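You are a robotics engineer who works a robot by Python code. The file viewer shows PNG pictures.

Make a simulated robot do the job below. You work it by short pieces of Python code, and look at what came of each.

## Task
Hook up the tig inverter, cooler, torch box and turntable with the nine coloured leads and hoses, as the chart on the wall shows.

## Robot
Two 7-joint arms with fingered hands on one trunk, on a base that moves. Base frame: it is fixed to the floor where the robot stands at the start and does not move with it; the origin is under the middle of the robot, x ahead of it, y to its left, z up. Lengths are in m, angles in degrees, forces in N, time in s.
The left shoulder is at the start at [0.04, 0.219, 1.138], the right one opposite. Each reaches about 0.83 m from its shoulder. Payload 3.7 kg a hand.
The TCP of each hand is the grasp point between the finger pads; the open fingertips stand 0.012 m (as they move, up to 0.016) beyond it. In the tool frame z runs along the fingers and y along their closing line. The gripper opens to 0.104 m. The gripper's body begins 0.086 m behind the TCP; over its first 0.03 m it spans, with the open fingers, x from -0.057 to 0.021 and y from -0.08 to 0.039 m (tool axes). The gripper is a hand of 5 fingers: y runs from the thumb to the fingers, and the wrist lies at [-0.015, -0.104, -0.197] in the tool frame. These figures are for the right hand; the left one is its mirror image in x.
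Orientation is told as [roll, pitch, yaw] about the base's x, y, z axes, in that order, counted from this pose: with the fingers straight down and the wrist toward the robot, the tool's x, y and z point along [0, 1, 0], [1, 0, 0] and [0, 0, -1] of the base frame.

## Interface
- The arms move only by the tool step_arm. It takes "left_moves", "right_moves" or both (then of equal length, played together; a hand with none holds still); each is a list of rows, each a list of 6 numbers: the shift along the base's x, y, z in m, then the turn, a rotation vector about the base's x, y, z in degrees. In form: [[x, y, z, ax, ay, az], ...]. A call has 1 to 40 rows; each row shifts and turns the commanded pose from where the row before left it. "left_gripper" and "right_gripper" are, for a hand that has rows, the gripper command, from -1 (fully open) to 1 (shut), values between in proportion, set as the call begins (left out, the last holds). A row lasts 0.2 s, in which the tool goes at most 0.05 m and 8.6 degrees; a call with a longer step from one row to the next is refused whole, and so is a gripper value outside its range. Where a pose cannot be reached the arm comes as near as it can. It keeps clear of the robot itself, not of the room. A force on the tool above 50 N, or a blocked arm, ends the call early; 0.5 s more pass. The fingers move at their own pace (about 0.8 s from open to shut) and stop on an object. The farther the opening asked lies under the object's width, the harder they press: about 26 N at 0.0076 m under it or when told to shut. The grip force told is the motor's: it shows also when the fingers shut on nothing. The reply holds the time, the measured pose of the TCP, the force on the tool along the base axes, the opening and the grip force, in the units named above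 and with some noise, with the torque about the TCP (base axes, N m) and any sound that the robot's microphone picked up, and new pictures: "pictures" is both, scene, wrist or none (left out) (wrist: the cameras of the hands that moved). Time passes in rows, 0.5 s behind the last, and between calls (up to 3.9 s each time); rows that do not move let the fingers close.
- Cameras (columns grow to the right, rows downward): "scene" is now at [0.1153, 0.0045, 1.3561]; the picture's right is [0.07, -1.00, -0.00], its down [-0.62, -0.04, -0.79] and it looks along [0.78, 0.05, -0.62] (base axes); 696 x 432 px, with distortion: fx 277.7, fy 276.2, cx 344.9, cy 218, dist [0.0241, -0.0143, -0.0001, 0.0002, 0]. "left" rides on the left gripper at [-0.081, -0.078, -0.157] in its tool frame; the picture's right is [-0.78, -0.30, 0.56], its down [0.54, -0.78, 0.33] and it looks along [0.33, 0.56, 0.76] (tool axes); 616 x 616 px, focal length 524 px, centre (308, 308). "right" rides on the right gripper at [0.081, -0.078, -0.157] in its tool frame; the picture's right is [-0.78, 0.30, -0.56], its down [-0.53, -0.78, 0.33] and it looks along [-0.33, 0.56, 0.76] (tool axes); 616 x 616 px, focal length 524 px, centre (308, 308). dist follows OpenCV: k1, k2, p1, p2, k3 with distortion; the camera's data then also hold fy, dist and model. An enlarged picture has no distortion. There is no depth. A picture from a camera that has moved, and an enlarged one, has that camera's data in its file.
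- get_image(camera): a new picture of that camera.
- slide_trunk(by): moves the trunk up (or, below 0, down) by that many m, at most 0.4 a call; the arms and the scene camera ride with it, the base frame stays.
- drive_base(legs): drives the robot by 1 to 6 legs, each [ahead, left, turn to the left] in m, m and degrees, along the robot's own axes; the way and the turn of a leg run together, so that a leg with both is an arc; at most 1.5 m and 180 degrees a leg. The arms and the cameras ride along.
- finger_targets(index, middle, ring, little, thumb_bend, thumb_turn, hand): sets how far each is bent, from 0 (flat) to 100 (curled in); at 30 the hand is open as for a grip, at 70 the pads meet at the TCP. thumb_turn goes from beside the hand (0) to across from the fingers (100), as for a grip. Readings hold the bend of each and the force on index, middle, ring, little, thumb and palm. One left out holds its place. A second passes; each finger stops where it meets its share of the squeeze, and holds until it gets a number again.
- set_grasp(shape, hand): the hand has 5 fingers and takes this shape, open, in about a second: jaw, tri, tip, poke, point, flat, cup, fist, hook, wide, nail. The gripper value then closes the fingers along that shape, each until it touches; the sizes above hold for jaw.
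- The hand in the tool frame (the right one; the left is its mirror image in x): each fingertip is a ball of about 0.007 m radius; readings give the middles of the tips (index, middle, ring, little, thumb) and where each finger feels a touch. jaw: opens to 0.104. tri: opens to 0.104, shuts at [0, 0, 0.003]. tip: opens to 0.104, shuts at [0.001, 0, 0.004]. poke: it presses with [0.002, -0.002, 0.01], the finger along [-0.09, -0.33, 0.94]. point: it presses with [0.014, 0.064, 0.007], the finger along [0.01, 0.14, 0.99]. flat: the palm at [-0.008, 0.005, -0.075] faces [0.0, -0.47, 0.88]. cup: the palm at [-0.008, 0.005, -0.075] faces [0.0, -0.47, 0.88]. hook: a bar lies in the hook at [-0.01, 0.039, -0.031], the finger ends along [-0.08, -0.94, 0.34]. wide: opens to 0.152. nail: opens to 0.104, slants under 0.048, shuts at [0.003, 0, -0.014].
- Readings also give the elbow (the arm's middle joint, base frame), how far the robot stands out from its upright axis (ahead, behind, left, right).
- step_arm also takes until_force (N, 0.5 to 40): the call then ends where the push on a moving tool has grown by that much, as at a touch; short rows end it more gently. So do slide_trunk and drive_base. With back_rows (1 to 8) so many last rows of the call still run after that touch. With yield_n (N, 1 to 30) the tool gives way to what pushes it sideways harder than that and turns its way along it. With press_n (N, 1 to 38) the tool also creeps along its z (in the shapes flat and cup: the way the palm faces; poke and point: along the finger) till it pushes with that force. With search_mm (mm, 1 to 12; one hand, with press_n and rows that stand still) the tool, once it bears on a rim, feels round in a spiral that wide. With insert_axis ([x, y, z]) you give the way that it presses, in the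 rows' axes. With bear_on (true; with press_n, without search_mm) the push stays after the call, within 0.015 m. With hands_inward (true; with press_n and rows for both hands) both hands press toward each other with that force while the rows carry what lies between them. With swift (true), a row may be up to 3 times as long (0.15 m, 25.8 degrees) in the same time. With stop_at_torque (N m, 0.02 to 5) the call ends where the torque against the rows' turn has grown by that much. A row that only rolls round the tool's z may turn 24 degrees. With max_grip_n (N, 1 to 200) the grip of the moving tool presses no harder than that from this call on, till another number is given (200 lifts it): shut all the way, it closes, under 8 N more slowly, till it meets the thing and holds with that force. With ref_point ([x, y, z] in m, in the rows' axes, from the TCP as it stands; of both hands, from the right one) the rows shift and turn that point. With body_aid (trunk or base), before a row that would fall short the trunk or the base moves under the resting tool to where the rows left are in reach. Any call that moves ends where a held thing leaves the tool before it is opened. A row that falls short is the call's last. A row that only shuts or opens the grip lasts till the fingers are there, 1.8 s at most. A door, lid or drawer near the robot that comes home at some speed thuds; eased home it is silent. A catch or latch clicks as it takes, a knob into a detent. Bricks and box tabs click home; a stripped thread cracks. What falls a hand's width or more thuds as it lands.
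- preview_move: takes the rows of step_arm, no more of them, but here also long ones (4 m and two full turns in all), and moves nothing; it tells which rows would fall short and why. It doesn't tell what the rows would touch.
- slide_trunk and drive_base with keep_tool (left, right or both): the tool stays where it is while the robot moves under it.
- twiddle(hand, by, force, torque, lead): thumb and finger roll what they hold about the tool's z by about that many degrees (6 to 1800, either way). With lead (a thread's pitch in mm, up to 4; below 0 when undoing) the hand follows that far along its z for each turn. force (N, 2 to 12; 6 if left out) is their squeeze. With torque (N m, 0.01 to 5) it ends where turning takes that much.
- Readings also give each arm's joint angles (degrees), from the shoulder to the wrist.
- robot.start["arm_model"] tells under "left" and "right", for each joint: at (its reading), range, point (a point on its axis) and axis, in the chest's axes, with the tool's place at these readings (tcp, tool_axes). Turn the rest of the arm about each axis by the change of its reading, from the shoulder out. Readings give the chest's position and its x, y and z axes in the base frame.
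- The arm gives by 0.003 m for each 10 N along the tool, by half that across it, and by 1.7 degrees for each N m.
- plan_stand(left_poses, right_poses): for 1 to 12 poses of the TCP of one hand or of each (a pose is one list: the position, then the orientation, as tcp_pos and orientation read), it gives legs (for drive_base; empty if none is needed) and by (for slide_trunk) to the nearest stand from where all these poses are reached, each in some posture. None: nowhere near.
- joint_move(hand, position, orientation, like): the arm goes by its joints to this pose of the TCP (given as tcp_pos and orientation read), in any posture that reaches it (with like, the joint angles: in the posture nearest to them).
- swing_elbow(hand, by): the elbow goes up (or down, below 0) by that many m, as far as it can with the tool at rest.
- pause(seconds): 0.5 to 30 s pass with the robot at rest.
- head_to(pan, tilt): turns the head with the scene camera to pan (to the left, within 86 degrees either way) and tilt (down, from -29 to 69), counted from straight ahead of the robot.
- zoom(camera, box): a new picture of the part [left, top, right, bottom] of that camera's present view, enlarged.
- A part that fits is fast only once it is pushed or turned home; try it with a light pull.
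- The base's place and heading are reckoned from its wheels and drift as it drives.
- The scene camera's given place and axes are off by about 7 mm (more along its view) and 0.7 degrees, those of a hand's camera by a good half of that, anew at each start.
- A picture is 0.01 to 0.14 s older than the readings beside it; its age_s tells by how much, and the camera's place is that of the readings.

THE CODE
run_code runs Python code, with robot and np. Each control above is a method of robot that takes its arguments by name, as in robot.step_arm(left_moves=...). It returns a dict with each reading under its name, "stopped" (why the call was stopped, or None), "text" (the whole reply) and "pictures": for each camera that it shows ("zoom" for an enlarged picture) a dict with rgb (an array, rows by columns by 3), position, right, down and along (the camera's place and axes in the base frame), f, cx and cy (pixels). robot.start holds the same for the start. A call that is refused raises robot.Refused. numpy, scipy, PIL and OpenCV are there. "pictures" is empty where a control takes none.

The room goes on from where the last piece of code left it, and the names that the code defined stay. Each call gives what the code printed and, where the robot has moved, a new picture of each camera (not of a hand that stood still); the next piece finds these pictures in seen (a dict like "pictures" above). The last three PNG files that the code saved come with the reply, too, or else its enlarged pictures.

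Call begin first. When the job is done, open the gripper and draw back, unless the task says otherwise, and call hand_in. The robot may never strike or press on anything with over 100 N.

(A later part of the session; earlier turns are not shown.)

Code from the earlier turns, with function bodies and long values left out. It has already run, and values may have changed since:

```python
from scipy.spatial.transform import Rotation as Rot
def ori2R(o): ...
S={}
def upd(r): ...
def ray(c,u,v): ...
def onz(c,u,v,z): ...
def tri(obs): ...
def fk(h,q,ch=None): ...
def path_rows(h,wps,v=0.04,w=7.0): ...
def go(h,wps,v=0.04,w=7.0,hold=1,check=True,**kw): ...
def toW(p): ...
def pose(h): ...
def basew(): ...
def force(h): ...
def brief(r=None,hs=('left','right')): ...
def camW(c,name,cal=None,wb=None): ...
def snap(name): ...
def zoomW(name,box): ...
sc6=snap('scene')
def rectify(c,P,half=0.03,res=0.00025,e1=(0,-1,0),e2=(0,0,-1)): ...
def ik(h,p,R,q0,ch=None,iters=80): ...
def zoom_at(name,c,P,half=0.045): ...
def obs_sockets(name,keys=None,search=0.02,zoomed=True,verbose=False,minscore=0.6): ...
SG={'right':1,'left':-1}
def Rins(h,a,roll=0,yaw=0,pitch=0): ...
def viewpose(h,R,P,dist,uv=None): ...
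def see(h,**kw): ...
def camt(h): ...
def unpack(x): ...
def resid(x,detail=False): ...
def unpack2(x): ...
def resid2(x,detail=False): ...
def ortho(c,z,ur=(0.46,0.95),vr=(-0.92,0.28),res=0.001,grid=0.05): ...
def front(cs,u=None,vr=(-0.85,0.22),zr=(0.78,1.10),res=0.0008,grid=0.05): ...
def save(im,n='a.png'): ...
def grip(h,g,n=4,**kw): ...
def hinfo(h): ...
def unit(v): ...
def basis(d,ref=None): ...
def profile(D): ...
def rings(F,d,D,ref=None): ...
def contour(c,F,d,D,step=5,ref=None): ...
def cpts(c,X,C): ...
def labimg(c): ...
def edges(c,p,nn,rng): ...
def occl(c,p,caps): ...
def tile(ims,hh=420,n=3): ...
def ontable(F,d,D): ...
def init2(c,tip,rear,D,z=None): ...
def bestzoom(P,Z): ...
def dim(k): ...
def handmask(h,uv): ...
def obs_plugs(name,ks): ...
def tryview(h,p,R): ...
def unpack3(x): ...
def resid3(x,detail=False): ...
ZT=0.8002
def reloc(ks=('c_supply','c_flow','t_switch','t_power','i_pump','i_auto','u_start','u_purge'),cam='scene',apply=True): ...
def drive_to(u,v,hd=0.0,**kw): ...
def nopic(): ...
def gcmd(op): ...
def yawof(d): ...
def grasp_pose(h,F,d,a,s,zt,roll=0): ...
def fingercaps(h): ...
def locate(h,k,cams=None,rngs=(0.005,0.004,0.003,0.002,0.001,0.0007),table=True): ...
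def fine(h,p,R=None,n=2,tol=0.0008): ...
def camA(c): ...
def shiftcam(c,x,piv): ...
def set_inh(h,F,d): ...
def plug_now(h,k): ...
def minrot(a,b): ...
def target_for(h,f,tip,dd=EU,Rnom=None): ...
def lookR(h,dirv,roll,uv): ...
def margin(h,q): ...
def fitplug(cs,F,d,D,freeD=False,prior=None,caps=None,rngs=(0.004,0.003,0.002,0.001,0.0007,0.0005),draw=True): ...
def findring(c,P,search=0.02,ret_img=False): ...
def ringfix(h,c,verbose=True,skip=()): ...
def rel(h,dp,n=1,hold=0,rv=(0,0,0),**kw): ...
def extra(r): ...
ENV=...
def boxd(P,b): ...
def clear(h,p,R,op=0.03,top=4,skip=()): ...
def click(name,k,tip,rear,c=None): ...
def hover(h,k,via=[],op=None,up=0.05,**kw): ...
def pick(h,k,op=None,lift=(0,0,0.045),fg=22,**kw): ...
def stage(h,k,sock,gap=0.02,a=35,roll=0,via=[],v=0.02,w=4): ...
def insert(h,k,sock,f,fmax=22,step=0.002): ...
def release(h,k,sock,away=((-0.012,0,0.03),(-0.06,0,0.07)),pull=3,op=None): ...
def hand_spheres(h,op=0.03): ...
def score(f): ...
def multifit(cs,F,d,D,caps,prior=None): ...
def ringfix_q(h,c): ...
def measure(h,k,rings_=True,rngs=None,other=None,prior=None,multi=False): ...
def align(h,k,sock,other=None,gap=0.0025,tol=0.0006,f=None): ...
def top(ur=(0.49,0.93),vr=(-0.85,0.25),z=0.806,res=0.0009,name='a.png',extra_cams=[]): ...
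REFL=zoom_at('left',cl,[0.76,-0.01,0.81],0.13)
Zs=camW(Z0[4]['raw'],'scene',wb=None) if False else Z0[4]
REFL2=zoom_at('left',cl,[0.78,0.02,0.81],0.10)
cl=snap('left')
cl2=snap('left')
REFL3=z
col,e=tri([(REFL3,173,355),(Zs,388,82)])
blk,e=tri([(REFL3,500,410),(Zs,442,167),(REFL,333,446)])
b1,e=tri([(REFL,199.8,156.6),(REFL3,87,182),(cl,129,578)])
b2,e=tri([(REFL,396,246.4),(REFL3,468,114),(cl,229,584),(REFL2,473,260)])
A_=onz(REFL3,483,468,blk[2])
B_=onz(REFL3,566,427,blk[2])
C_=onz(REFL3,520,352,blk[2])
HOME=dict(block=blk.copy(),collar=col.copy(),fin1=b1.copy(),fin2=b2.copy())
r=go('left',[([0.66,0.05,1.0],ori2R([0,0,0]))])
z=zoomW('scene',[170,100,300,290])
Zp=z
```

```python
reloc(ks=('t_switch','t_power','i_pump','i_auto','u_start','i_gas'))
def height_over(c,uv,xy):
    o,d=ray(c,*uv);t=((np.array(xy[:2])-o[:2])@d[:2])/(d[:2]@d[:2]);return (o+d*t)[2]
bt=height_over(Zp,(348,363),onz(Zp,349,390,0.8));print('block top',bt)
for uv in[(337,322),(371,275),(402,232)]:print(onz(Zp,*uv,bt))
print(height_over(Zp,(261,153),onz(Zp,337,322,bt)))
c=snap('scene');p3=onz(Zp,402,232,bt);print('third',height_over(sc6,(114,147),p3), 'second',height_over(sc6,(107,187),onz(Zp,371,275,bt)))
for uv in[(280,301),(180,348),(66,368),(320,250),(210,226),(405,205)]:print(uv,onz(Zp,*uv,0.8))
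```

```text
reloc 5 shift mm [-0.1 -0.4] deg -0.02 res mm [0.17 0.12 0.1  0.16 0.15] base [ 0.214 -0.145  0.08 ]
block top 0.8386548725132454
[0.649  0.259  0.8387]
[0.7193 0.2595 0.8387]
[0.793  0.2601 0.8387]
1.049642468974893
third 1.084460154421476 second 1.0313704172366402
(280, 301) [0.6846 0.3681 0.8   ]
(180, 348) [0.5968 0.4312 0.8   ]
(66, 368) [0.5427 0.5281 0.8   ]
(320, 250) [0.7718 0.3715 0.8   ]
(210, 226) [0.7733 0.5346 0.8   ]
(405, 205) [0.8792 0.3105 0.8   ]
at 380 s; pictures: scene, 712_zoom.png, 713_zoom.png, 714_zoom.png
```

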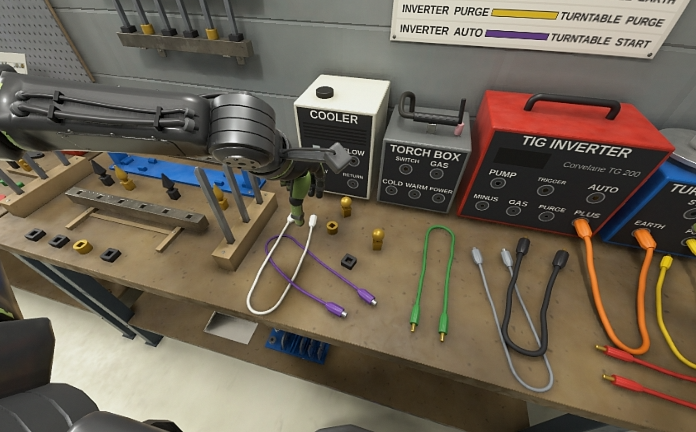

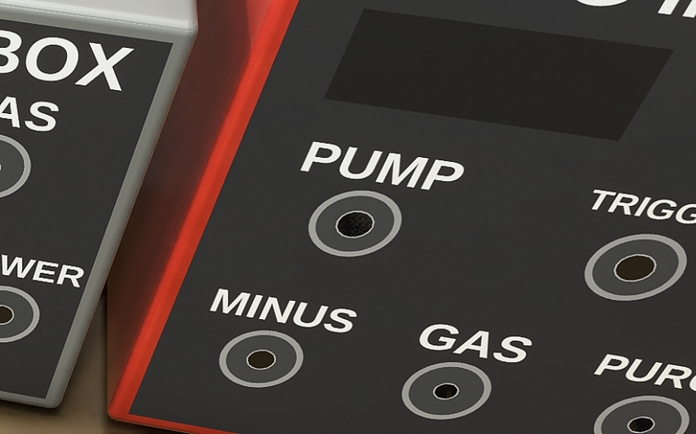

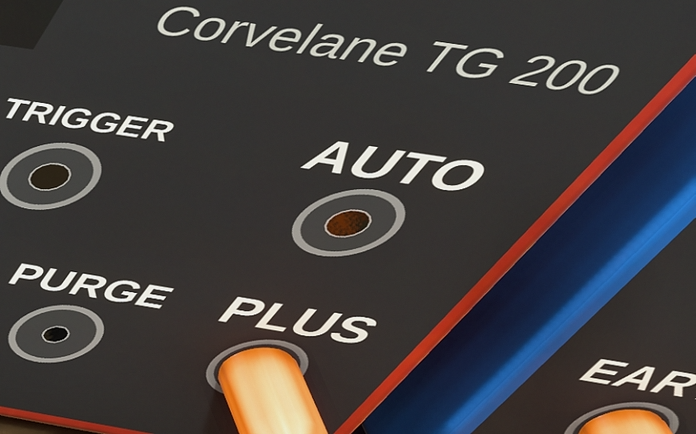

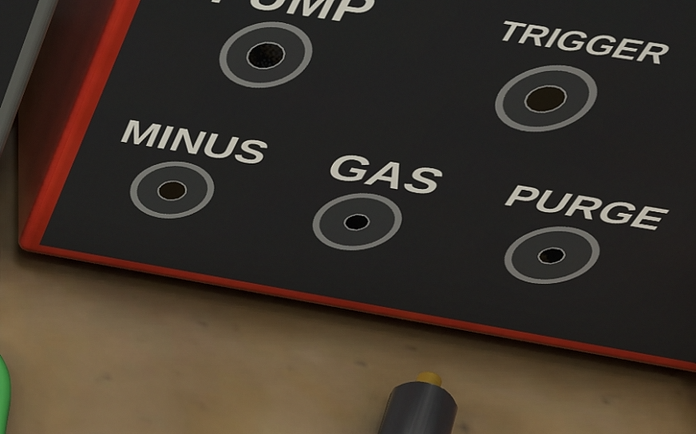

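```python
ENV.update({'pickblock':([0.595,0.23,0.8],[0.84,0.285,0.84]),'pickets':([0.64,0.25,0.8],[0.802,0.27,1.10]),'rail':([0.68,0.365,0.8],[0.72,0.80,0.845]),'spears':([0.755,0.35,0.8],[0.80,0.85,0.90]),
 'jigpost':([0.87,0.32,0.8],[0.93,0.37,1.0]),'jigpost2':([0.87,0.80,0.8],[0.93,0.88,1.0]),'jig':([0.84,0.30,0.8],[0.95,0.88,0.825]),'pick2':([0.58,0.85,0.8],[0.85,0.95,1.12])})
LOOSE={}
def setloose(n,p):
    LOOSE[n]=np.array(p);r_=0.016;ENV[n]=([p[0]-r_,p[1]-r_,0.8],[p[0]+r_,p[1]+r_,p[2]+(0.015 if n.startswith('fin') else 0)])
for n in HOME:setloose(n,HOME[n])
def armclear(h,P,off=np.zeros(3)):
    out=[]
    for a_,b_,r_ in((1,3,0.06),(3,5,0.052)):
        for t in np.linspace(0,1,8):
            Q=P[a_]*(1-t)+P[b_]*t+off
            out+=[(round((boxd(Q,b)-r_)*1000),'link%d'%a_,en) for en,b in ENV.items()]
    return min(out)
def pathclear(h,wps,op,skip=()):
    p0,Ra=pose(h);worst=(999,);q=S[h+'_joint angles'];wa=(999,)
    for p,R in wps:
        p=p0 if p is None else np.array(p,float);R=Ra if R is None else R
        rv=Rot.from_matrix(R@Ra.T).as_rotvec();n=int(max(np.linalg.norm(p-p0)/0.02,np.linalg.norm(rv)/0.1))+1
        for t in np.linspace(0,1,n+1)[1:]:
            pp=p0+(p-p0)*t;Rr=Rot.from_rotvec(rv*t).as_matrix()@Ra
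            cl_=[c_ for c_ in clear(h,pp,Rr,op,12,skip) if not(c_[2]=='table' and c_[0]>-7)]
            if cl_ and cl_[0][0]<worst[0]:worst=cl_[0]+(pp.round(3),)
            q,e=ik(h,pp,Rr,q,iters=8);a_=armclear(h,fk(h,q)[2])
            if a_[0]<wa[0]:wa=a_
        p0,Ra=p,R
    return worst,wa
def go(h,wps,v=0.04,w=7.0,hold=1,check=True,skip=(),minc=0,**kw):
    rows,p,R=path_rows(h,wps,v,w)
    if check:
        op=max(S[h+'_opening'],0.052*(1-kw.get(h+'_gripper',1)))
        wc,wa=pathclear(h,wps,op,skip)
        if wc[0]<minc or wa[0]<10: raise RuntimeError('clearance %s %s'%(wc,wa))
        pr=rows if len(rows)<=40 else path_rows(h,wps,0.1,15)[0]
        t=robot.preview_move(**{h+'_moves':pr})['text']
        if not t.startswith('every row'): raise RuntimeError(t.split('\n')[0])
    rows=rows+[[0]*6]*hold
    for i in range(0,len(rows),40):
        r=upd(robot.step_arm(**{h+'_moves':rows[i:i+40]},**kw))
        if extra(r):print('  note:',extra(r))
        if r['stopped']: print('STOPPED',r['stopped']);break
    e=np.linalg.norm(pose(h)[0]-p);ea=np.degrees(Rot.from_matrix(pose(h)[1]@R.T).magnitude())
    if e>0.006 or ea>1.5: print('  off target',h,round(e,4),round(ea,1))
    a_=armclear(h,fk(h,S[h+'_joint angles'])[2])
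    if a_[0]<40:print('  arm near',a_)
    return r
_drive=drive_to
def drive_to(u,v,hd=0.0,**kw):
    bu,bv,bh=basew()
    for hh in('left','right'):
        if kw.get('keep_tool') in(hh,'both'):continue
        p,R=pose(hh);P=fk(hh,S[hh+'_joint angles'])[2]
        for t in np.linspace(0,1,15):
            off=np.array([u-bu,v-bv,0])*t;c_=clear(hh,p+off,R,S[hh+'_opening'],1)[0];a_=armclear(hh,P,off)
            if c_[0]<25 or a_[0]<25: raise RuntimeError('drive clearance %s %s %s'%(hh,c_,a_))
    return _drive(u,v,hd,**kw)
def carry(n,to,zt,yaw,wd,via,fg=8,h='left',op=None,up=0.07,skip=(),pitch=0):
    P=LOOSE[n];R=ori2R([0,pitch,yaw]);dz=R@np.array([0,0,0.004]);p=np.array([P[0],P[1],zt])-dz;op=op or wd+0.018;sk=(n,)+tuple(skip)
    go(h,[(p+[0,0,up],R)],skip=sk,**{h+'_gripper':gcmd(op)});go(h,[(p+[0,0,0.03],R)],v=0.015,skip=sk);fine(h,p+[0,0,0.03],R)
    go(h,[(p,R)],v=0.006,until_force=3,hold=2,skip=sk);print('at',((pose(h)[0]-p)*1000).round(1),force(h).round(1),S[h+'_finger forces'])
    r=grip(h,1,7,max_grip_n=fg);print('shut',S[h+'_opening'],S[h+'_finger forces'],extra(r));p1=pose(h)[0]
    if S[h+'_opening']<wd-0.012: raise RuntimeError('missed')
    del ENV[n];q=np.array([to[0],to[1],zt])-dz;q[2]=p1[2]
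    go(h,[(p1+[0,0,up],R)],v=0.015,skip=sk);print('lifted',S[h+'_opening'],S[h+'_finger forces']);im=snap(h)['rgb']
    go(h,[(np.array([a_[0],a_[1],p1[2]+up]),R) for a_ in via]+[(q+[0,0,up],R)],v=0.025,skip=sk)
    go(h,[(q+[0,0,0.012],R)],v=0.012,skip=sk);fine(h,q+[0,0,0.012],R)
    go(h,[(q-[0,0,0.003],R)],v=0.002,until_force=1.5,hold=2,skip=sk,check=False);print('down',((pose(h)[0]-q)*1000).round(1),force(h).round(1))
    for o_ in(wd+0.002,op): r=grip(h,gcmd(o_),3)
    go(h,[(q+[0,0,up],R)],v=0.012,skip=sk);setloose(n,[to[0],to[1],P[2]]);return im
im=carry('block',(0.555,0.45),0.810,-14,0.028,[(0.54,0.10),(0.535,0.32)]);save(im)
```

```text
at [2.1 0.4 2.2] [0.4 0.6 0.4] [0.0, 0.1, 0.1, 0.0, 0.0, 0.1]
shut 0.024 [4.2, 3.5, 0.0, 0.1, 7.7, 0.1] []
lifted 0.0246 [4.6, 3.2, 0.0, 0.0, 7.9, 0.0]
Traceback (most recent call last):
  File "code62", line 70, in <module>
    im=carry('block',(0.555,0.45),0.810,-14,0.028,[(0.54,0.10),(0.535,0.32)]);save(im)
  File "code62", line 65, in carry
    go(h,[(np.array([a_[0],a_[1],p1[2]+up]),R) for a_ in via]+[(q+[0,0,up],R)],v=0.025,skip=sk)
    ~~^^^^^^^^^^^^^^^^^^^^^^^^^^^^^^^^^^^^^^^^^^^^^^^^^^^^^^^^^^^^^^^^^^^^^^^^^^^^^^^^^^^^^^^^^
  File "code62", line 36, in go
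    if not t.startswith('every row'): raise RuntimeError(t.split('\n')[0])
                                      ^^^^^^^^^^^^^^^^^^^^^^^^^^^^^^^^^^^^
RuntimeError: left hand would fall short: row 7, 8 (row 7: joint 4 at its end (1 is at the shoulder); short by 0.011 m and 0.0 degrees; another posture of the arm reaches the last pose; with body_aid the robot looks for a place from which the rows are in reach)
at 389 s; pictures: scene, left
```

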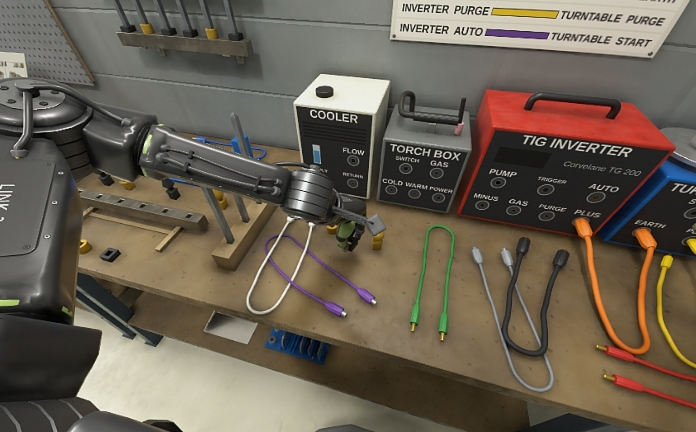

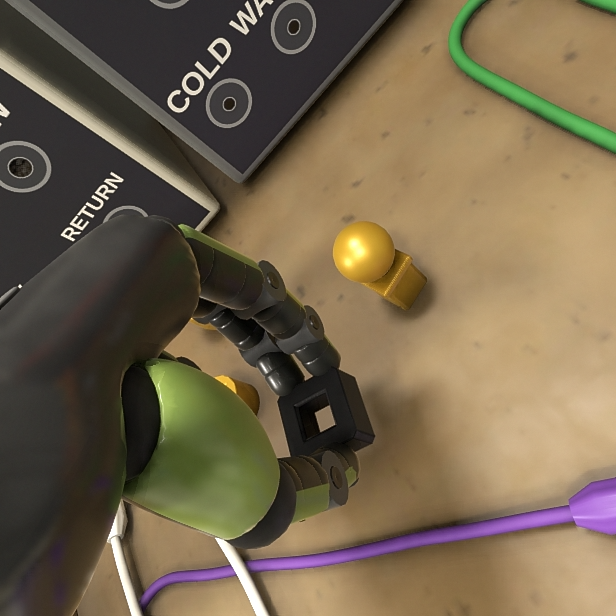

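```python
print(S['trunk travel left (down, up)'])
r=upd(robot.slide_trunk(by=0.08,keep_tool='both'));brief(r);print(S['chest position'])
def putdown(n,to,zt,R,wd,via,zq,h='left',op=None,up=0.07,skip=()):
    dz=R@np.array([0,0,0.004]);op=op or wd+0.018;sk=(n,)+tuple(skip);P=LOOSE[n]
    q=np.array([to[0],to[1],zt])-dz;q[2]=zq
    go(h,[(np.array([a_[0],a_[1],zq+up]),R) for a_ in via]+[(q+[0,0,up],R)],v=0.025,skip=sk)
    go(h,[(q+[0,0,0.012],R)],v=0.012,skip=sk);fine(h,q+[0,0,0.012],R)
    go(h,[(q-[0,0,0.003],R)],v=0.002,until_force=1.5,hold=2,skip=sk,check=False);print('down',((pose(h)[0]-q)*1000).round(1),force(h).round(1))
    for o_ in(wd+0.002,op): r=grip(h,gcmd(o_),3)
    go(h,[(q+[0,0,up],R)],v=0.012,skip=sk);setloose(n,[to[0],to[1],P[2]])
putdown('block',(0.555,0.45),0.810,ori2R([0,0,-14]),0.028,[(0.545,0.10),(0.545,0.32)],0.816);brief(None,'left')
```

```text
[-0.375, 0.096]
left p [ 0.6881 -0.0225  0.8843] ori [ -0.    0.2 -14.1] F [-0.5  0.2 -1.2] open 0.0246 ff [4.6, 3.4, 0.0, 0.0, 7.9, 0.0] q [94.0, 38.3, -122.5, 113.5, 37.1, -51.1, 87.4]
right p [ 0.712  -0.56    1.0497] ori [ 29.7   0.  -89.9] F [-0.3  0.3 -0.3] open 0.0299 ff [0.1, 0.0, 0.0, 0.0, 0.0, 0.1] q [108.2, 68.8, -112.6, 116.1, -131.5, 93.6, -32.2]
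[0.2495, -0.0751, 1.2196]
  note: ["stopped in row 9 (left hand): the force on the tool changed by as much as was asked; the commanded pose now lies on the row's line, as far along as the tool got"]
STOPPED stopped in row 9 (left hand): the force on the tool changed by as much as was asked; the commanded pose now lies on the row's line, as far along as the tool got
down [ 0.3 -0.2  1.5] [ 0.1  0.8 -0.8]
left p [0.5546 0.45   0.8847] ori [  0.2  -0.1 -14. ] F [-0.2  0.4  0.9] open 0.0445 ff [0.0, 0.0, 0.0, 0.0, 0.1, 0.0] q [87.7, 100.6, -114.3, 84.7, 125.6, -34.9, -53.2]
at 407 s; pictures: scene, left
```

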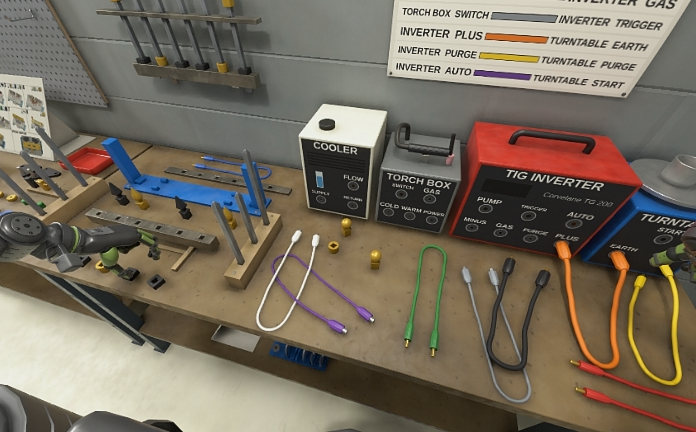

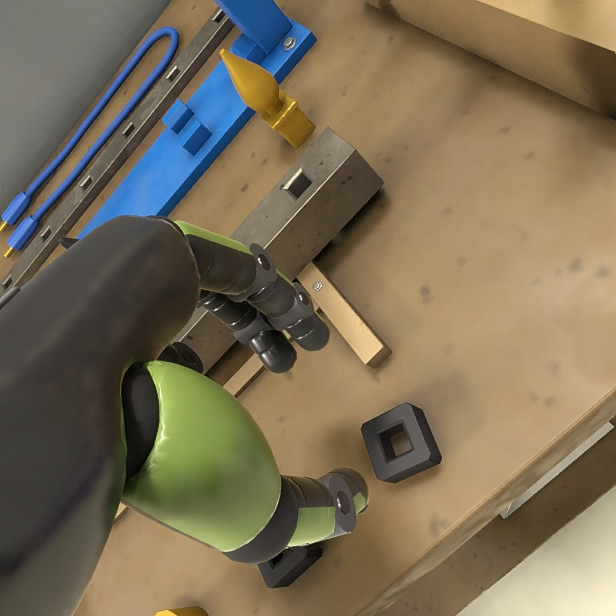

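```python
def putdown(n,to,zt,R,wd,via,zq,h='left',op=None,up=0.07,skip=()):
    dz=R@np.array([0,0,0.004]);op=op or wd+0.018;sk=(n,)+tuple(skip);P=LOOSE[n]
    q=np.array([to[0],to[1],zt])-dz;q[2]=zq
    go(h,[(np.array([a_[0],a_[1],zq+up]),R) for a_ in via]+[(q+[0,0,up],R)],v=0.025,skip=sk)
    go(h,[(q+[0,0,0.012],R)],v=0.012,skip=sk);fine(h,q+[0,0,0.012],R)
    r=rel(h,[0,0,q[2]-0.002-pose(h)[0][2]],7,2,until_force=2.5);print('down',((pose(h)[0]-q)*1000).round(1),force(h).round(1),bool(r['stopped']))
    if force(h)[2]>2.5:rel(h,[0,0,0.0008],1,1)
    for o_ in(wd+0.002,op): r=grip(h,gcmd(o_),3)
    go(h,[(q+[0,0,up],R)],v=0.012,skip=sk);setloose(n,[to[0],to[1],P[2]])
def takeup(n,zt,yaw,wd,via=[],fg=8,h='left',op=None,up=0.07,skip=(),pitch=0,R=None):
    P=LOOSE[n];R=ori2R([0,pitch,yaw]) if R is None else R;dz=R@np.array([0,0,0.004]);p=np.array([P[0],P[1],zt])-dz;op=op or wd+0.018;sk=(n,)+tuple(skip)
    go(h,[(np.array([a_[0],a_[1],p[2]+up]),R) for a_ in via]+[(p+[0,0,up],R)],skip=sk,**{h+'_gripper':gcmd(op)});go(h,[(p+[0,0,0.03],R)],v=0.015,skip=sk);fine(h,p+[0,0,0.03],R)
    go(h,[(p,R)],v=0.006,until_force=3,hold=2,skip=sk);fine(h,p,R,1,0.0012);print('at',((pose(h)[0]-p)*1000).round(1),force(h).round(1),S[h+'_finger forces'])
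    r=grip(h,1,7,max_grip_n=fg);print('shut',S[h+'_opening'],S[h+'_finger forces'],extra(r));p1=pose(h)[0]
    if S[h+'_opening']<wd-0.012: raise RuntimeError('missed')
    ENV.pop(n,None)
    go(h,[(p1+[0,0,up],R)],v=0.012,skip=sk);print('lifted',S[h+'_opening'],S[h+'_finger forces']);return R,p1[2]
R,zq=takeup('fin2',0.847,0,0.029,[(0.545,0.42),(0.545,0.10)]);im=snap('left')['rgb']
putdown('fin2',(0.555,0.352),0.847,R,0.029,[(0.545,0.08),(0.545,0.30)],zq);save(im)
```

```text
Traceback (most recent call last):
  File "code64", line 19, in <module>
    R,zq=takeup('fin2',0.847,0,0.029,[(0.545,0.42),(0.545,0.10)]);im=snap('left')['rgb']
         ~~~~~~^^^^^^^^^^^^^^^^^^^^^^^^^^^^^^^^^^^^^^^^^^^^^^^^^^
  File "code64", line 13, in takeup
    go(h,[(np.array([a_[0],a_[1],p[2]+up]),R) for a_ in via]+[(p+[0,0,up],R)],skip=sk,**{h+'_gripper':gcmd(op)});go(h,[(p+[0,0,0.03],R)],v=0.015,skip=sk);fine(h,p+[0,0,0.03],R)
    ~~^^^^^^^^^^^^^^^^^^^^^^^^^^^^^^^^^^^^^^^^^^^^^^^^^^^^^^^^^^^^^^^^^^^^^^^^^^^^^^^^^^^^^^^^^^^^^^^^^^^^^^^^^^
  File "code62", line 36, in go
    if not t.startswith('every row'): raise RuntimeError(t.split('\n')[0])
                                      ^^^^^^^^^^^^^^^^^^^^^^^^^^^^^^^^^^^^
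RuntimeError: left hand would fall short: row 11 (row 11: joint 4 at its end (1 is at the shoulder); short by 0.04 m and 0.0 degrees; another posture of the arm reaches the last pose; with body_aid the robot looks for a place from which the rows are in reach)
at 407 s; pictures: scene
```

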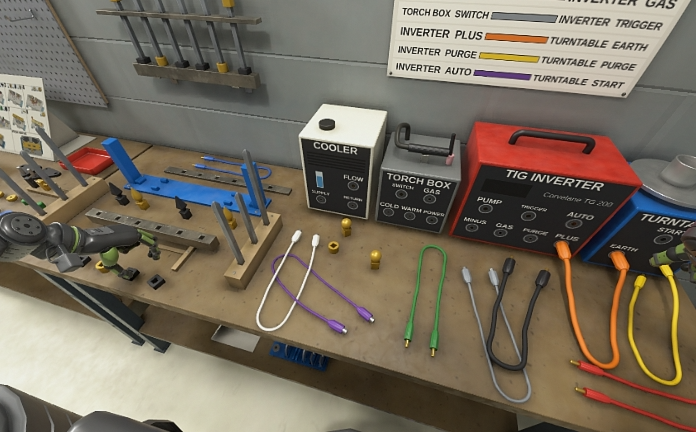

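```python
drive_to(0.155,-0.14,0.0);reloc(ks=('c_supply','t_switch','t_power','i_pump','i_auto','i_gas'))
R,zq=takeup('fin2',0.847,0,0.029,[(0.545,0.42),(0.555,0.13)]);im=snap('left')['rgb']
putdown('fin2',(0.555,0.352),0.847,R,0.029,[(0.555,0.12),(0.555,0.30)],zq);save(im)
```

```text
reloc 6 shift mm [-1.3  0.2] deg -0.04 res mm [0.07 0.13 0.12 0.1  0.11 0.16] base [ 0.154 -0.137  0.236]
at [-0.6  0.4 -0.3] [-0.5  0.2  0.1] [0.0, 0.0, 0.1, 0.1, 0.1, 0.0]
shut 0.0206 [4.7, 2.9, 0.0, 0.0, 7.6, 0.0] []
lifted 0.021 [4.9, 3.5, 0.1, 0.0, 8.1, 0.0]
down [-0.1  1.5  0.2] [-0.3 -0.4  1.1] True
at 439 s; pictures: scene, right, left, a.png
```

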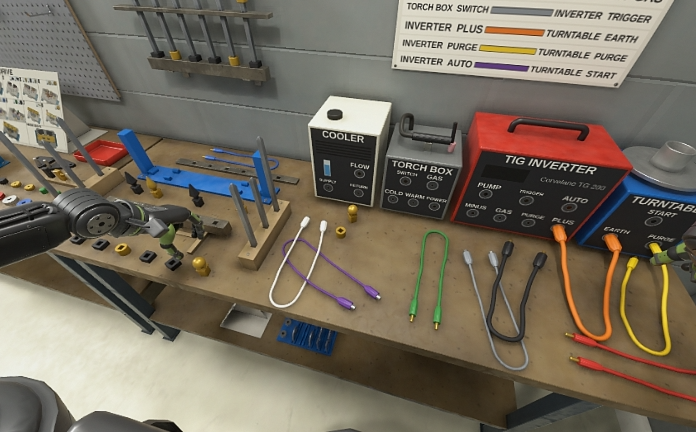

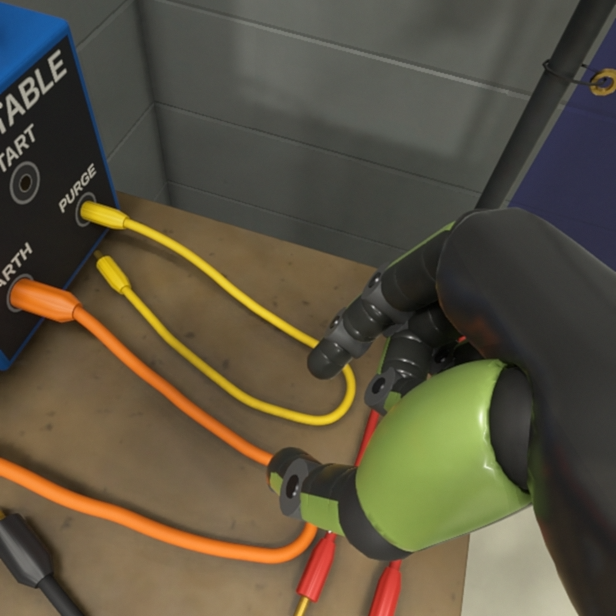

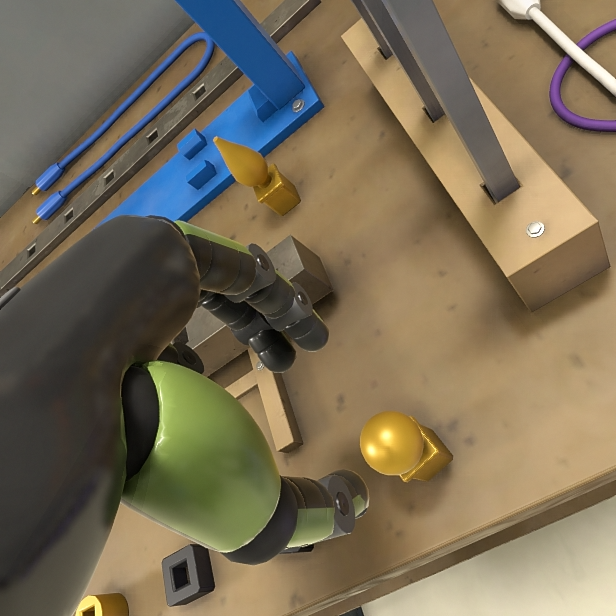

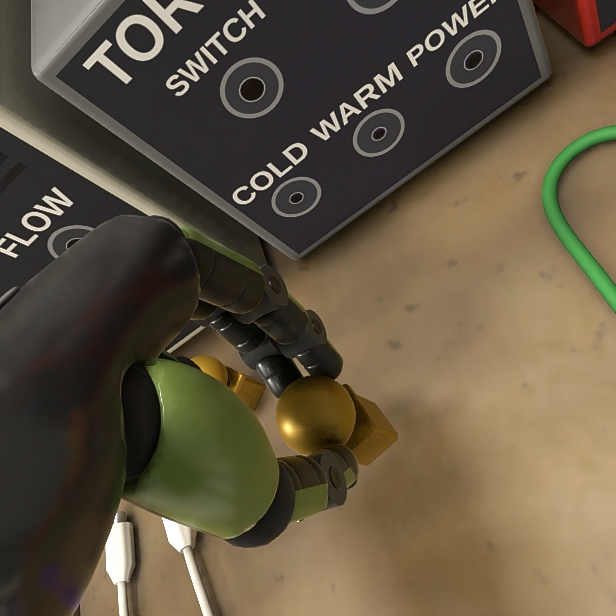

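```python
R,zq=takeup('fin1',0.847,0,0.029,[(0.555,0.13),(0.70,0.03)])
putdown('fin1',(0.553,0.295),0.847,R,0.029,[(0.70,0.03),(0.553,0.12)],zq)
R,zq=takeup('collar',0.814,0,0.028,[(0.555,0.13),(0.70,0.04)],up=0.10)
putdown('collar',(0.555,0.402),0.814,R,0.028,[(0.70,0.04),(0.555,0.12)],zq,up=0.10)
brief(None,'left')
```

```text
at [-0.4  0.8  0.4] [ 0.2 -0.4  0.5] [0.1, 0.1, 0.1, 0.0, 0.0, 0.0]
shut 0.0219 [4.4, 3.0, 0.0, 0.1, 7.4, 0.1] []
lifted 0.0218 [4.9, 3.2, 0.0, 0.0, 7.7, 0.1]
down [ 1.1 -0.  -1. ] [ 0.5 -0.4  0.7] True
at [0.6 0.7 0.9] [-0.8  0.5 -0.2] [0.0, 0.0, 0.1, 0.0, 0.0, 0.1]
shut 0.0216 [2.1, 3.2, 0.0, 0.1, 5.3, 0.0] []
lifted 0.0215 [2.8, 4.8, 0.1, 0.0, 7.3, 0.0]
down [-0.2 -0.  -0.7] [ 0.9 -1.2  0.9] True
left p [0.5558 0.401  0.9187] ori [-0.1 -0.1 -0.2] F [1.1 0.4 0.2] open 0.0436 ff [0.0, 0.1, 0.0, 0.0, 0.0, 0.0] q [61.2, 96.8, -83.2, 97.6, 89.8, -30.9, 1.1]
at 498 s; pictures: scene, left
```

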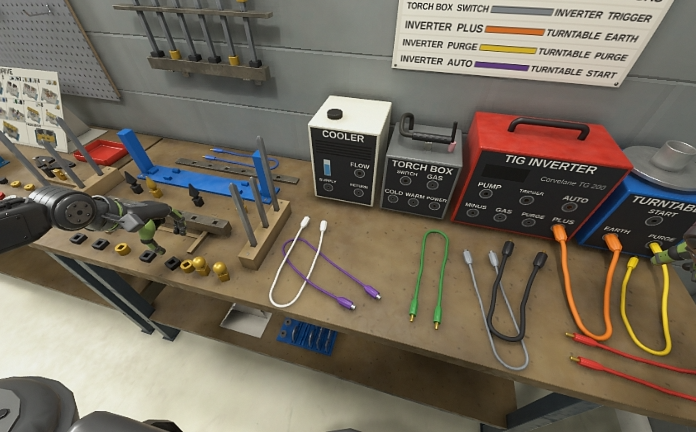

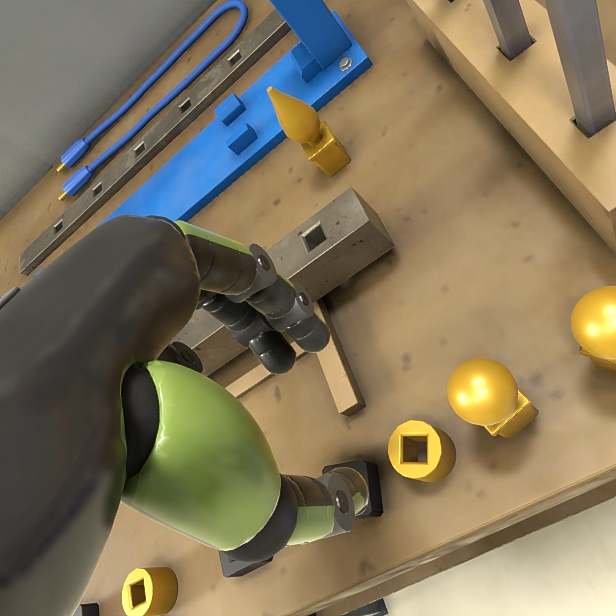

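```python
r=go('left',[([0.555,0.13,0.95],None),([0.70,0.0,0.95],None),([0.80,-0.22,0.90],ori2R([0,-15,-5]))],left_gripper=gcmd(0.024));upd(robot.pause(seconds=0.6))
cl=snap('left');brief(None,'left')
save(ortho([cl],0.8042,(0.76,0.92),(-0.31,-0.13),0.0003,0.02))
```

```text
left p [ 0.7989 -0.2207  0.9005] ori [  0. -15.  -5.] F [0.9 1.7 0.2] open 0.0223 ff [0.0, 0.0, 0.1, 0.1, 0.0, 0.1] q [69.6, -1.7, -86.4, 59.0, 20.5, -59.2, 73.6]
at 503 s; pictures: scene, left, a.png
```

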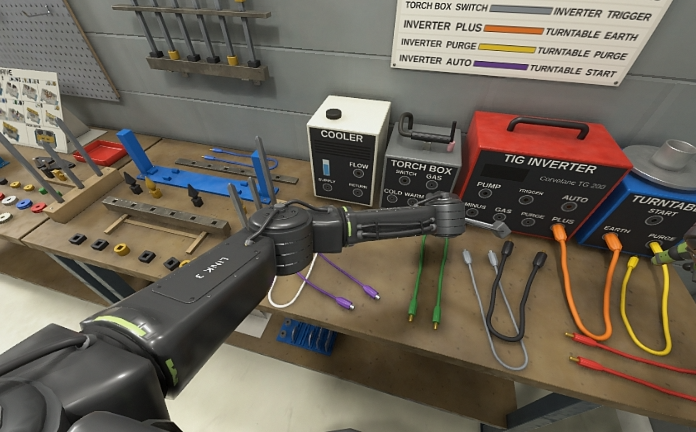

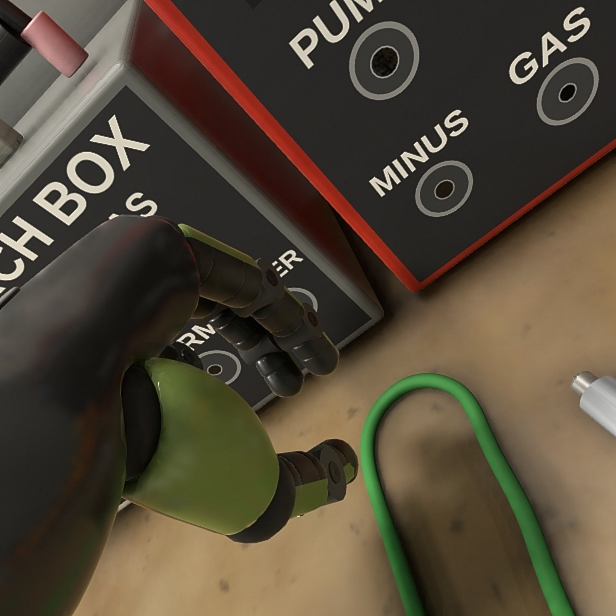

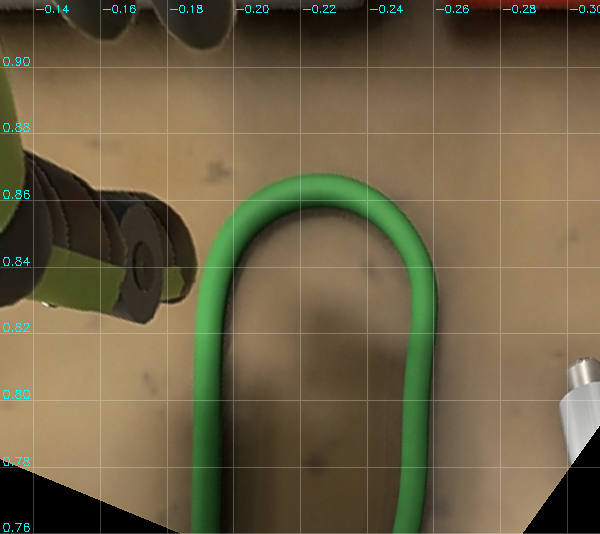

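```python
drive_to(0.22,-0.27,0.0,keep_tool='left');upd(robot.head_to(pan=0,tilt=42));reloc(ks=('c_supply','c_flow','i_trigger','i_auto','u_start','i_purge'))
def pinch_cable(h,P,R,op=0.022,zt=0.0112,fg=15,via=[],skip=(),up=0.04):
    p=np.array([P[0],P[1],0])-(R@np.array([0,0,0.004]))*[1,1,0];p[2]=ZT+zt
    go(h,via+[(p+[0,0,up],R)],skip=skip,**{h+'_gripper':gcmd(op)});go(h,[(p+[0,0,0.015],R)],v=0.012,skip=skip);fine(h,p+[0,0,0.015],R)
    r=rel(h,[0,0,-0.018],6,2,until_force=3);print('at',((pose(h)[0]-p)*1000).round(1),force(h).round(1),S[h+'_finger forces'])
    r=grip(h,1,6,max_grip_n=fg);print('shut',S[h+'_opening'],S[h+'_finger forces'],force(h).round(1))
    r=rel(h,[0,0,0.03],5,2);print('lifted',S[h+'_opening'],S[h+'_finger forces'],force(h).round(1),extra(r))
pinch_cable('left',[0.862,-0.226],ori2R([0,-5,0]))
nopic()
```

```text
reloc 6 shift mm [ 2.  -1.3] deg -0.09 res mm [0.09 0.06 0.06 0.07 0.14 0.07] base [ 0.217 -0.268  0.25 ]
at [-2.6 -0.7 10.6] [-12.7   0.3   0.5] [0.0, 13.2, 0.0, 0.0, 0.0, 0.1]
shut 0.0001 [0.1, 0.0, 0.0, 0.0, 0.0, 0.1] [0.  0.1 0.4]
lifted 0.0001 [0.0, 0.0, 0.1, 0.0, 0.0, 0.0] [-1.1  0.2  0.3] []
at 518 s; pictures: scene, right, left, a.png
```

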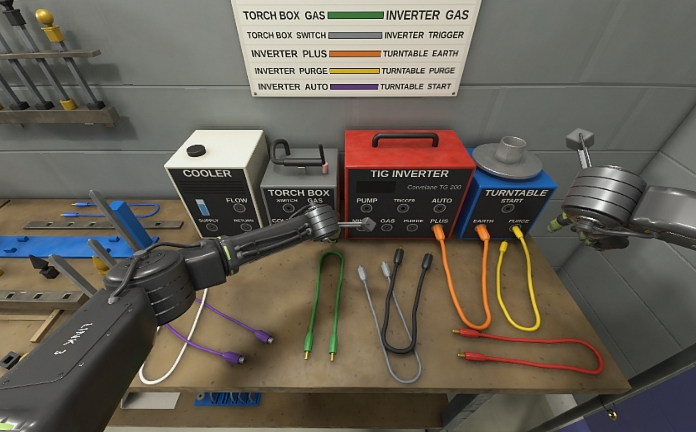

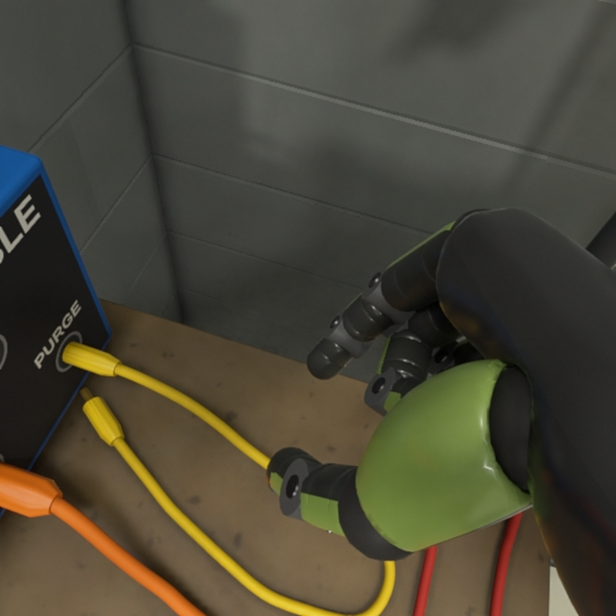

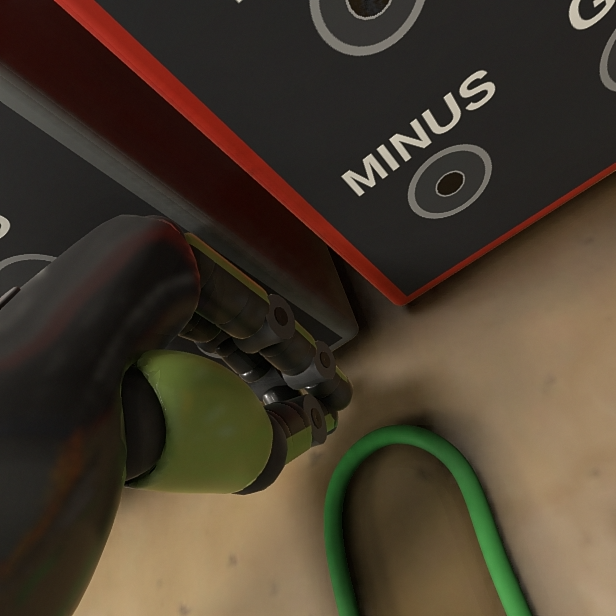

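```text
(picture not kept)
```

```python
def hand_spheres(h,op=0.03):
    s=SG[h];y=op/2+0.007;tip=S[h+'_shape']=='tip';xi=0 if tip else 0.008
    L=[('idx',(xi,y,0.004),0.0075),('thumb',(0,-y,0.003),0.008),('idx1',(xi,y*0.85+0.019,-0.014),0.009),
       ('idx2',(xi+0.002,y*0.6+0.036,-0.037),0.011),('th2',(0,-y*0.6-0.022,-0.03),0.012),('th3',(0,-0.045,-0.07),0.02),
       ('ring',(-0.027,0.02,-0.035),0.011),('little',(-0.044,0.015,-0.045),0.011),('kn1',(0.009,0.03,-0.075),0.014),('kn4',(-0.045,0.02,-0.075),0.014),
       ('palm',(-0.018,-0.02,-0.10),0.042),('palm2',(-0.016,-0.06,-0.14),0.04),('cam',(0.085,-0.084,-0.165),0.03),('wrist',(-0.015,-0.104,-0.197),0.065)]
    L+=[('midc',(-0.009,0.02,-0.027),0.011)] if tip else [('mid',(-0.009,y,0.004),0.0075),('mid1',(-0.009,y*0.85+0.019,-0.014),0.009),('mid2',(-0.009,y*0.6+0.036,-0.037),0.011)]
    return [(n,np.array(c)*[s,1,1],r) for n,c,r in L]
rel('left',[-0.06,0,0.03],3,1)
upd(robot.set_grasp(shape='tip',hand='left'))
pinch_cable('left',[0.838,-0.1935],Rins('left',32,0,-12),zt=0.0105,via=[([0.78,-0.2,0.88],Rins('left',32,0,-12))]);brief(None,'left')
nopic()
```

```text
at [1.  1.1 2.9] [-0.8 -0.1  0.9] [0.1, 0.0, 0.1, 0.1, 0.6, 0.0]
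shut 0.0002 [0.0, 0.0, 0.0, 0.0, 0.1, 0.1] [-1.7  0.6  4.1]
lifted 0.0002 [0.0, 0.1, 0.0, 0.0, 0.1, 0.0] [-0.7  0.2 -0.3] []
left p [ 0.8372 -0.1909  0.8424] ori [-32.1   0.   78. ] F [-0.7  0.2 -0.3] open 0.0002 ff [0.0, 0.1, 0.0, 0.0, 0.1, 0.0] q [52.5, 4.9, -69.6, 64.9, 2.6, -93.0, 143.2]
at 530 s; pictures: scene, left, a.png
```

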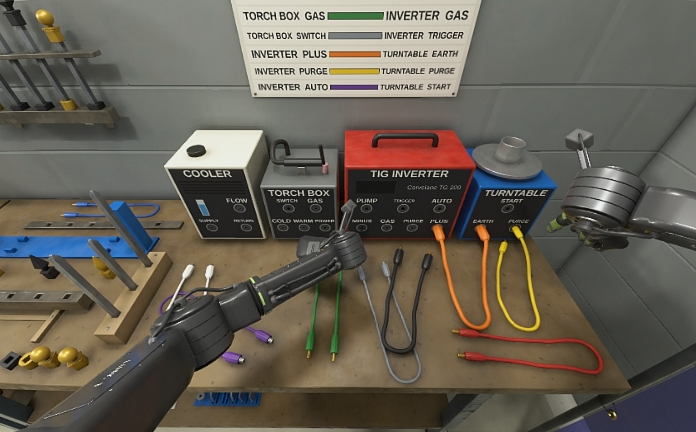

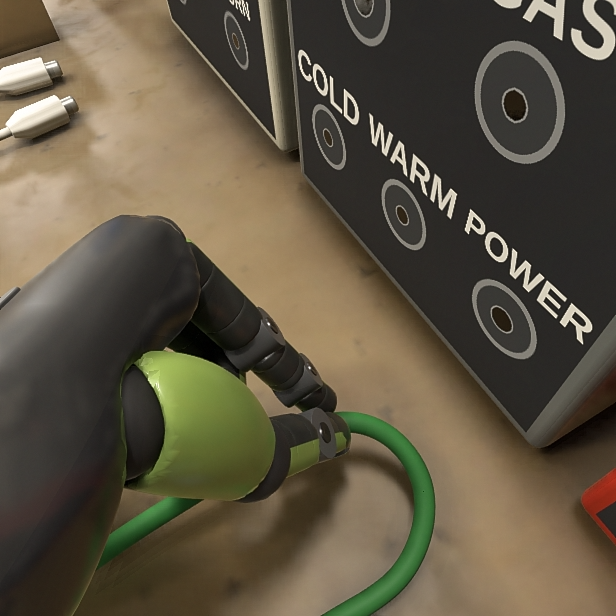

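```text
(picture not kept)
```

```python
def pinch_cable(h,P,R,op=0.024,zt=0.012,fg=10,via=[],skip=(),up=0.04,press=3):
    p=np.array([P[0],P[1],0])-(R@np.array([0,0,0.004]))*[1,1,0];p[2]=ZT+zt
    go(h,via+[(p+[0,0,up],R)],skip=skip,**{h+'_gripper':gcmd(op)});go(h,[(p+[0,0,0.012],R)],v=0.012,skip=skip);fine(h,p+[0,0,0.012],R)
    r=rel(h,[0,0,-0.016],6,1,until_force=3);print('at',((pose(h)[0]-p)*1000).round(1),force(h).round(1),S[h+'_finger forces'])
    if pose(h)[0][2]-p[2]>0.004: raise RuntimeError('early touch')
    r=grip(h,1,9,max_grip_n=fg,press_n=press);print('shut',((pose(h)[0]-p)*1000).round(1),S[h+'_opening'],S[h+'_finger forces'],force(h).round(1))
    r=rel(h,[0,0,0.03],5,2);print('lifted',S[h+'_opening'],S[h+'_finger forces'],force(h).round(1),extra(r))
r=go('left',[([0.76,-0.19,0.90],Rins('left',10,0,-30)),([0.76,-0.19,0.90],ori2R([0,0,-20])),([0.78,-0.19,0.88],ori2R([0,0,-95]))],left_gripper=gcmd(0.024));upd(robot.pause(seconds=0.5));brief(None,'left')
cl=snap('left');save(ortho([cl],0.8045,(0.72,0.92),(-0.31,-0.13),0.0004,0.02))
```

```text
left p [ 0.7795 -0.1907  0.8816] ori [ -0.2  -0.1 -94.8] F [ 0.1 -0.6  0.2] open 0.0266 ff [0.0, 0.0, 0.0, 0.0, 0.0, 0.1] q [68.5, 20.6, -73.1, 53.3, 103.9, -70.8, -71.9]
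at 537 s; pictures: scene, left, a.png
```

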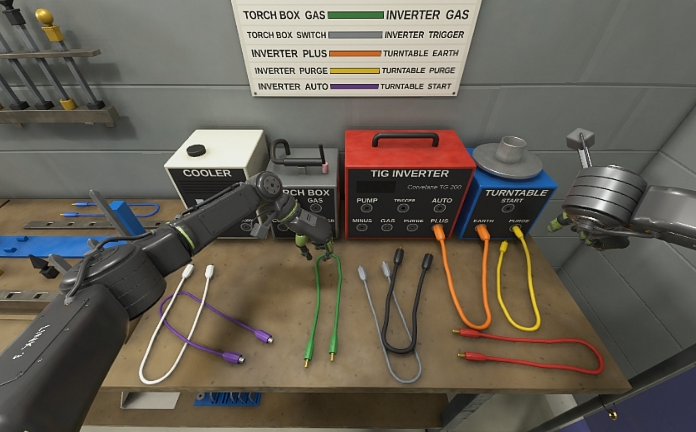

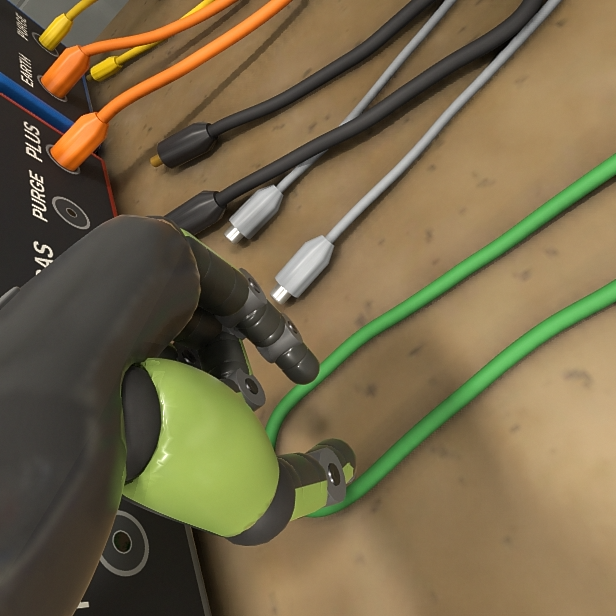

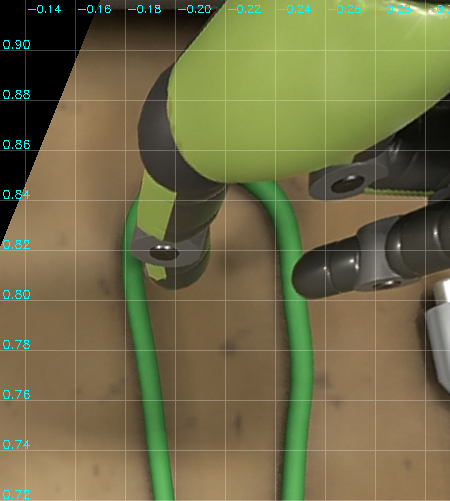

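```python
r=upd(robot.slide_trunk(by=-0.08,keep_tool='both'))
pinch_cable('left',[0.812,-0.1835],ori2R([0,0,-88]));brief(None,'left')
nopic()
```

```text
arm near (39, 'link3', 'torch')
  arm near (37, 'link3', 'torch')
at [-0.7 -1.6 -0.2] [-0.2  0.7  0.6] [0.0, 0.0, 0.1, 0.0, 0.0, 0.0]
shut [-1.3 -1.3 -0.3] 0.0087 [0.1, 0.1, 0.0, 0.1, 0.0, 0.0] [-0.4  0.   4.8]
lifted 0.0087 [0.0, 0.1, 0.0, 0.1, 0.1, 0.0] [-0.3  0.2  0.5] []
left p [ 0.8104 -0.185   0.8415] ori [  0.3  -0.3 -88.2] F [-0.3  0.2  0.5] open 0.0087 ff [0.0, 0.1, 0.0, 0.1, 0.1, 0.0] q [72.5, 19.6, -71.2, 49.3, 103.2, -71.4, -67.3]
at 548 s; pictures: scene, left, a.png
```

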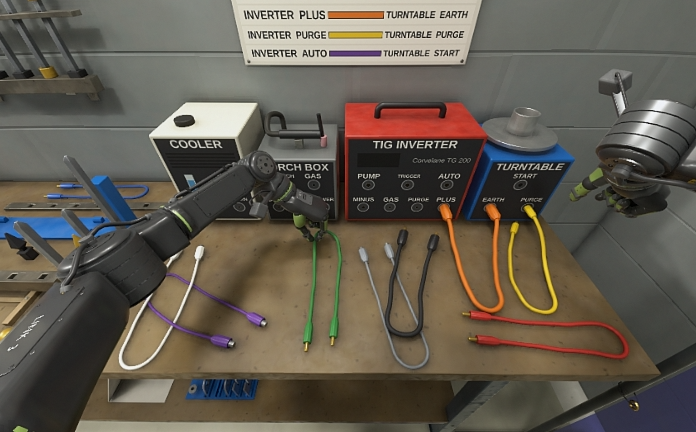

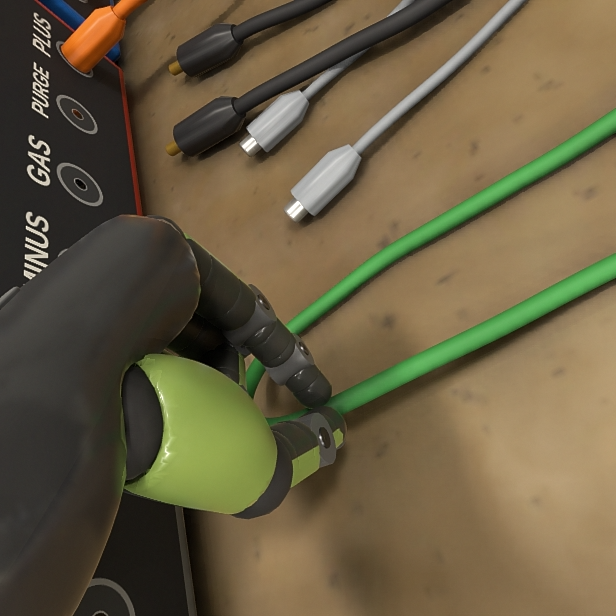

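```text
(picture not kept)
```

```python
r=go('left',[([0.77,-0.18,0.95],None),([0.68,-0.16,1.07],ori2R([0,0,-75]))],v=0.02,hold=3);brief(r,'left')
z=zoomW('scene',[200,130,440,390]);save(z['rgb'])
```

```text
left p [ 0.6816 -0.1572  1.0691] ori [  0.   -0.1 -74.7] F [ 0.2  0.3 -0.7] open 0.0087 ff [0.0, 0.0, 0.0, 0.0, 0.0, 0.0] q [89.5, 43.7, -65.4, 98.9, 105.1, -78.6, -17.7]
at 552 s; pictures: scene, left, a.png
```

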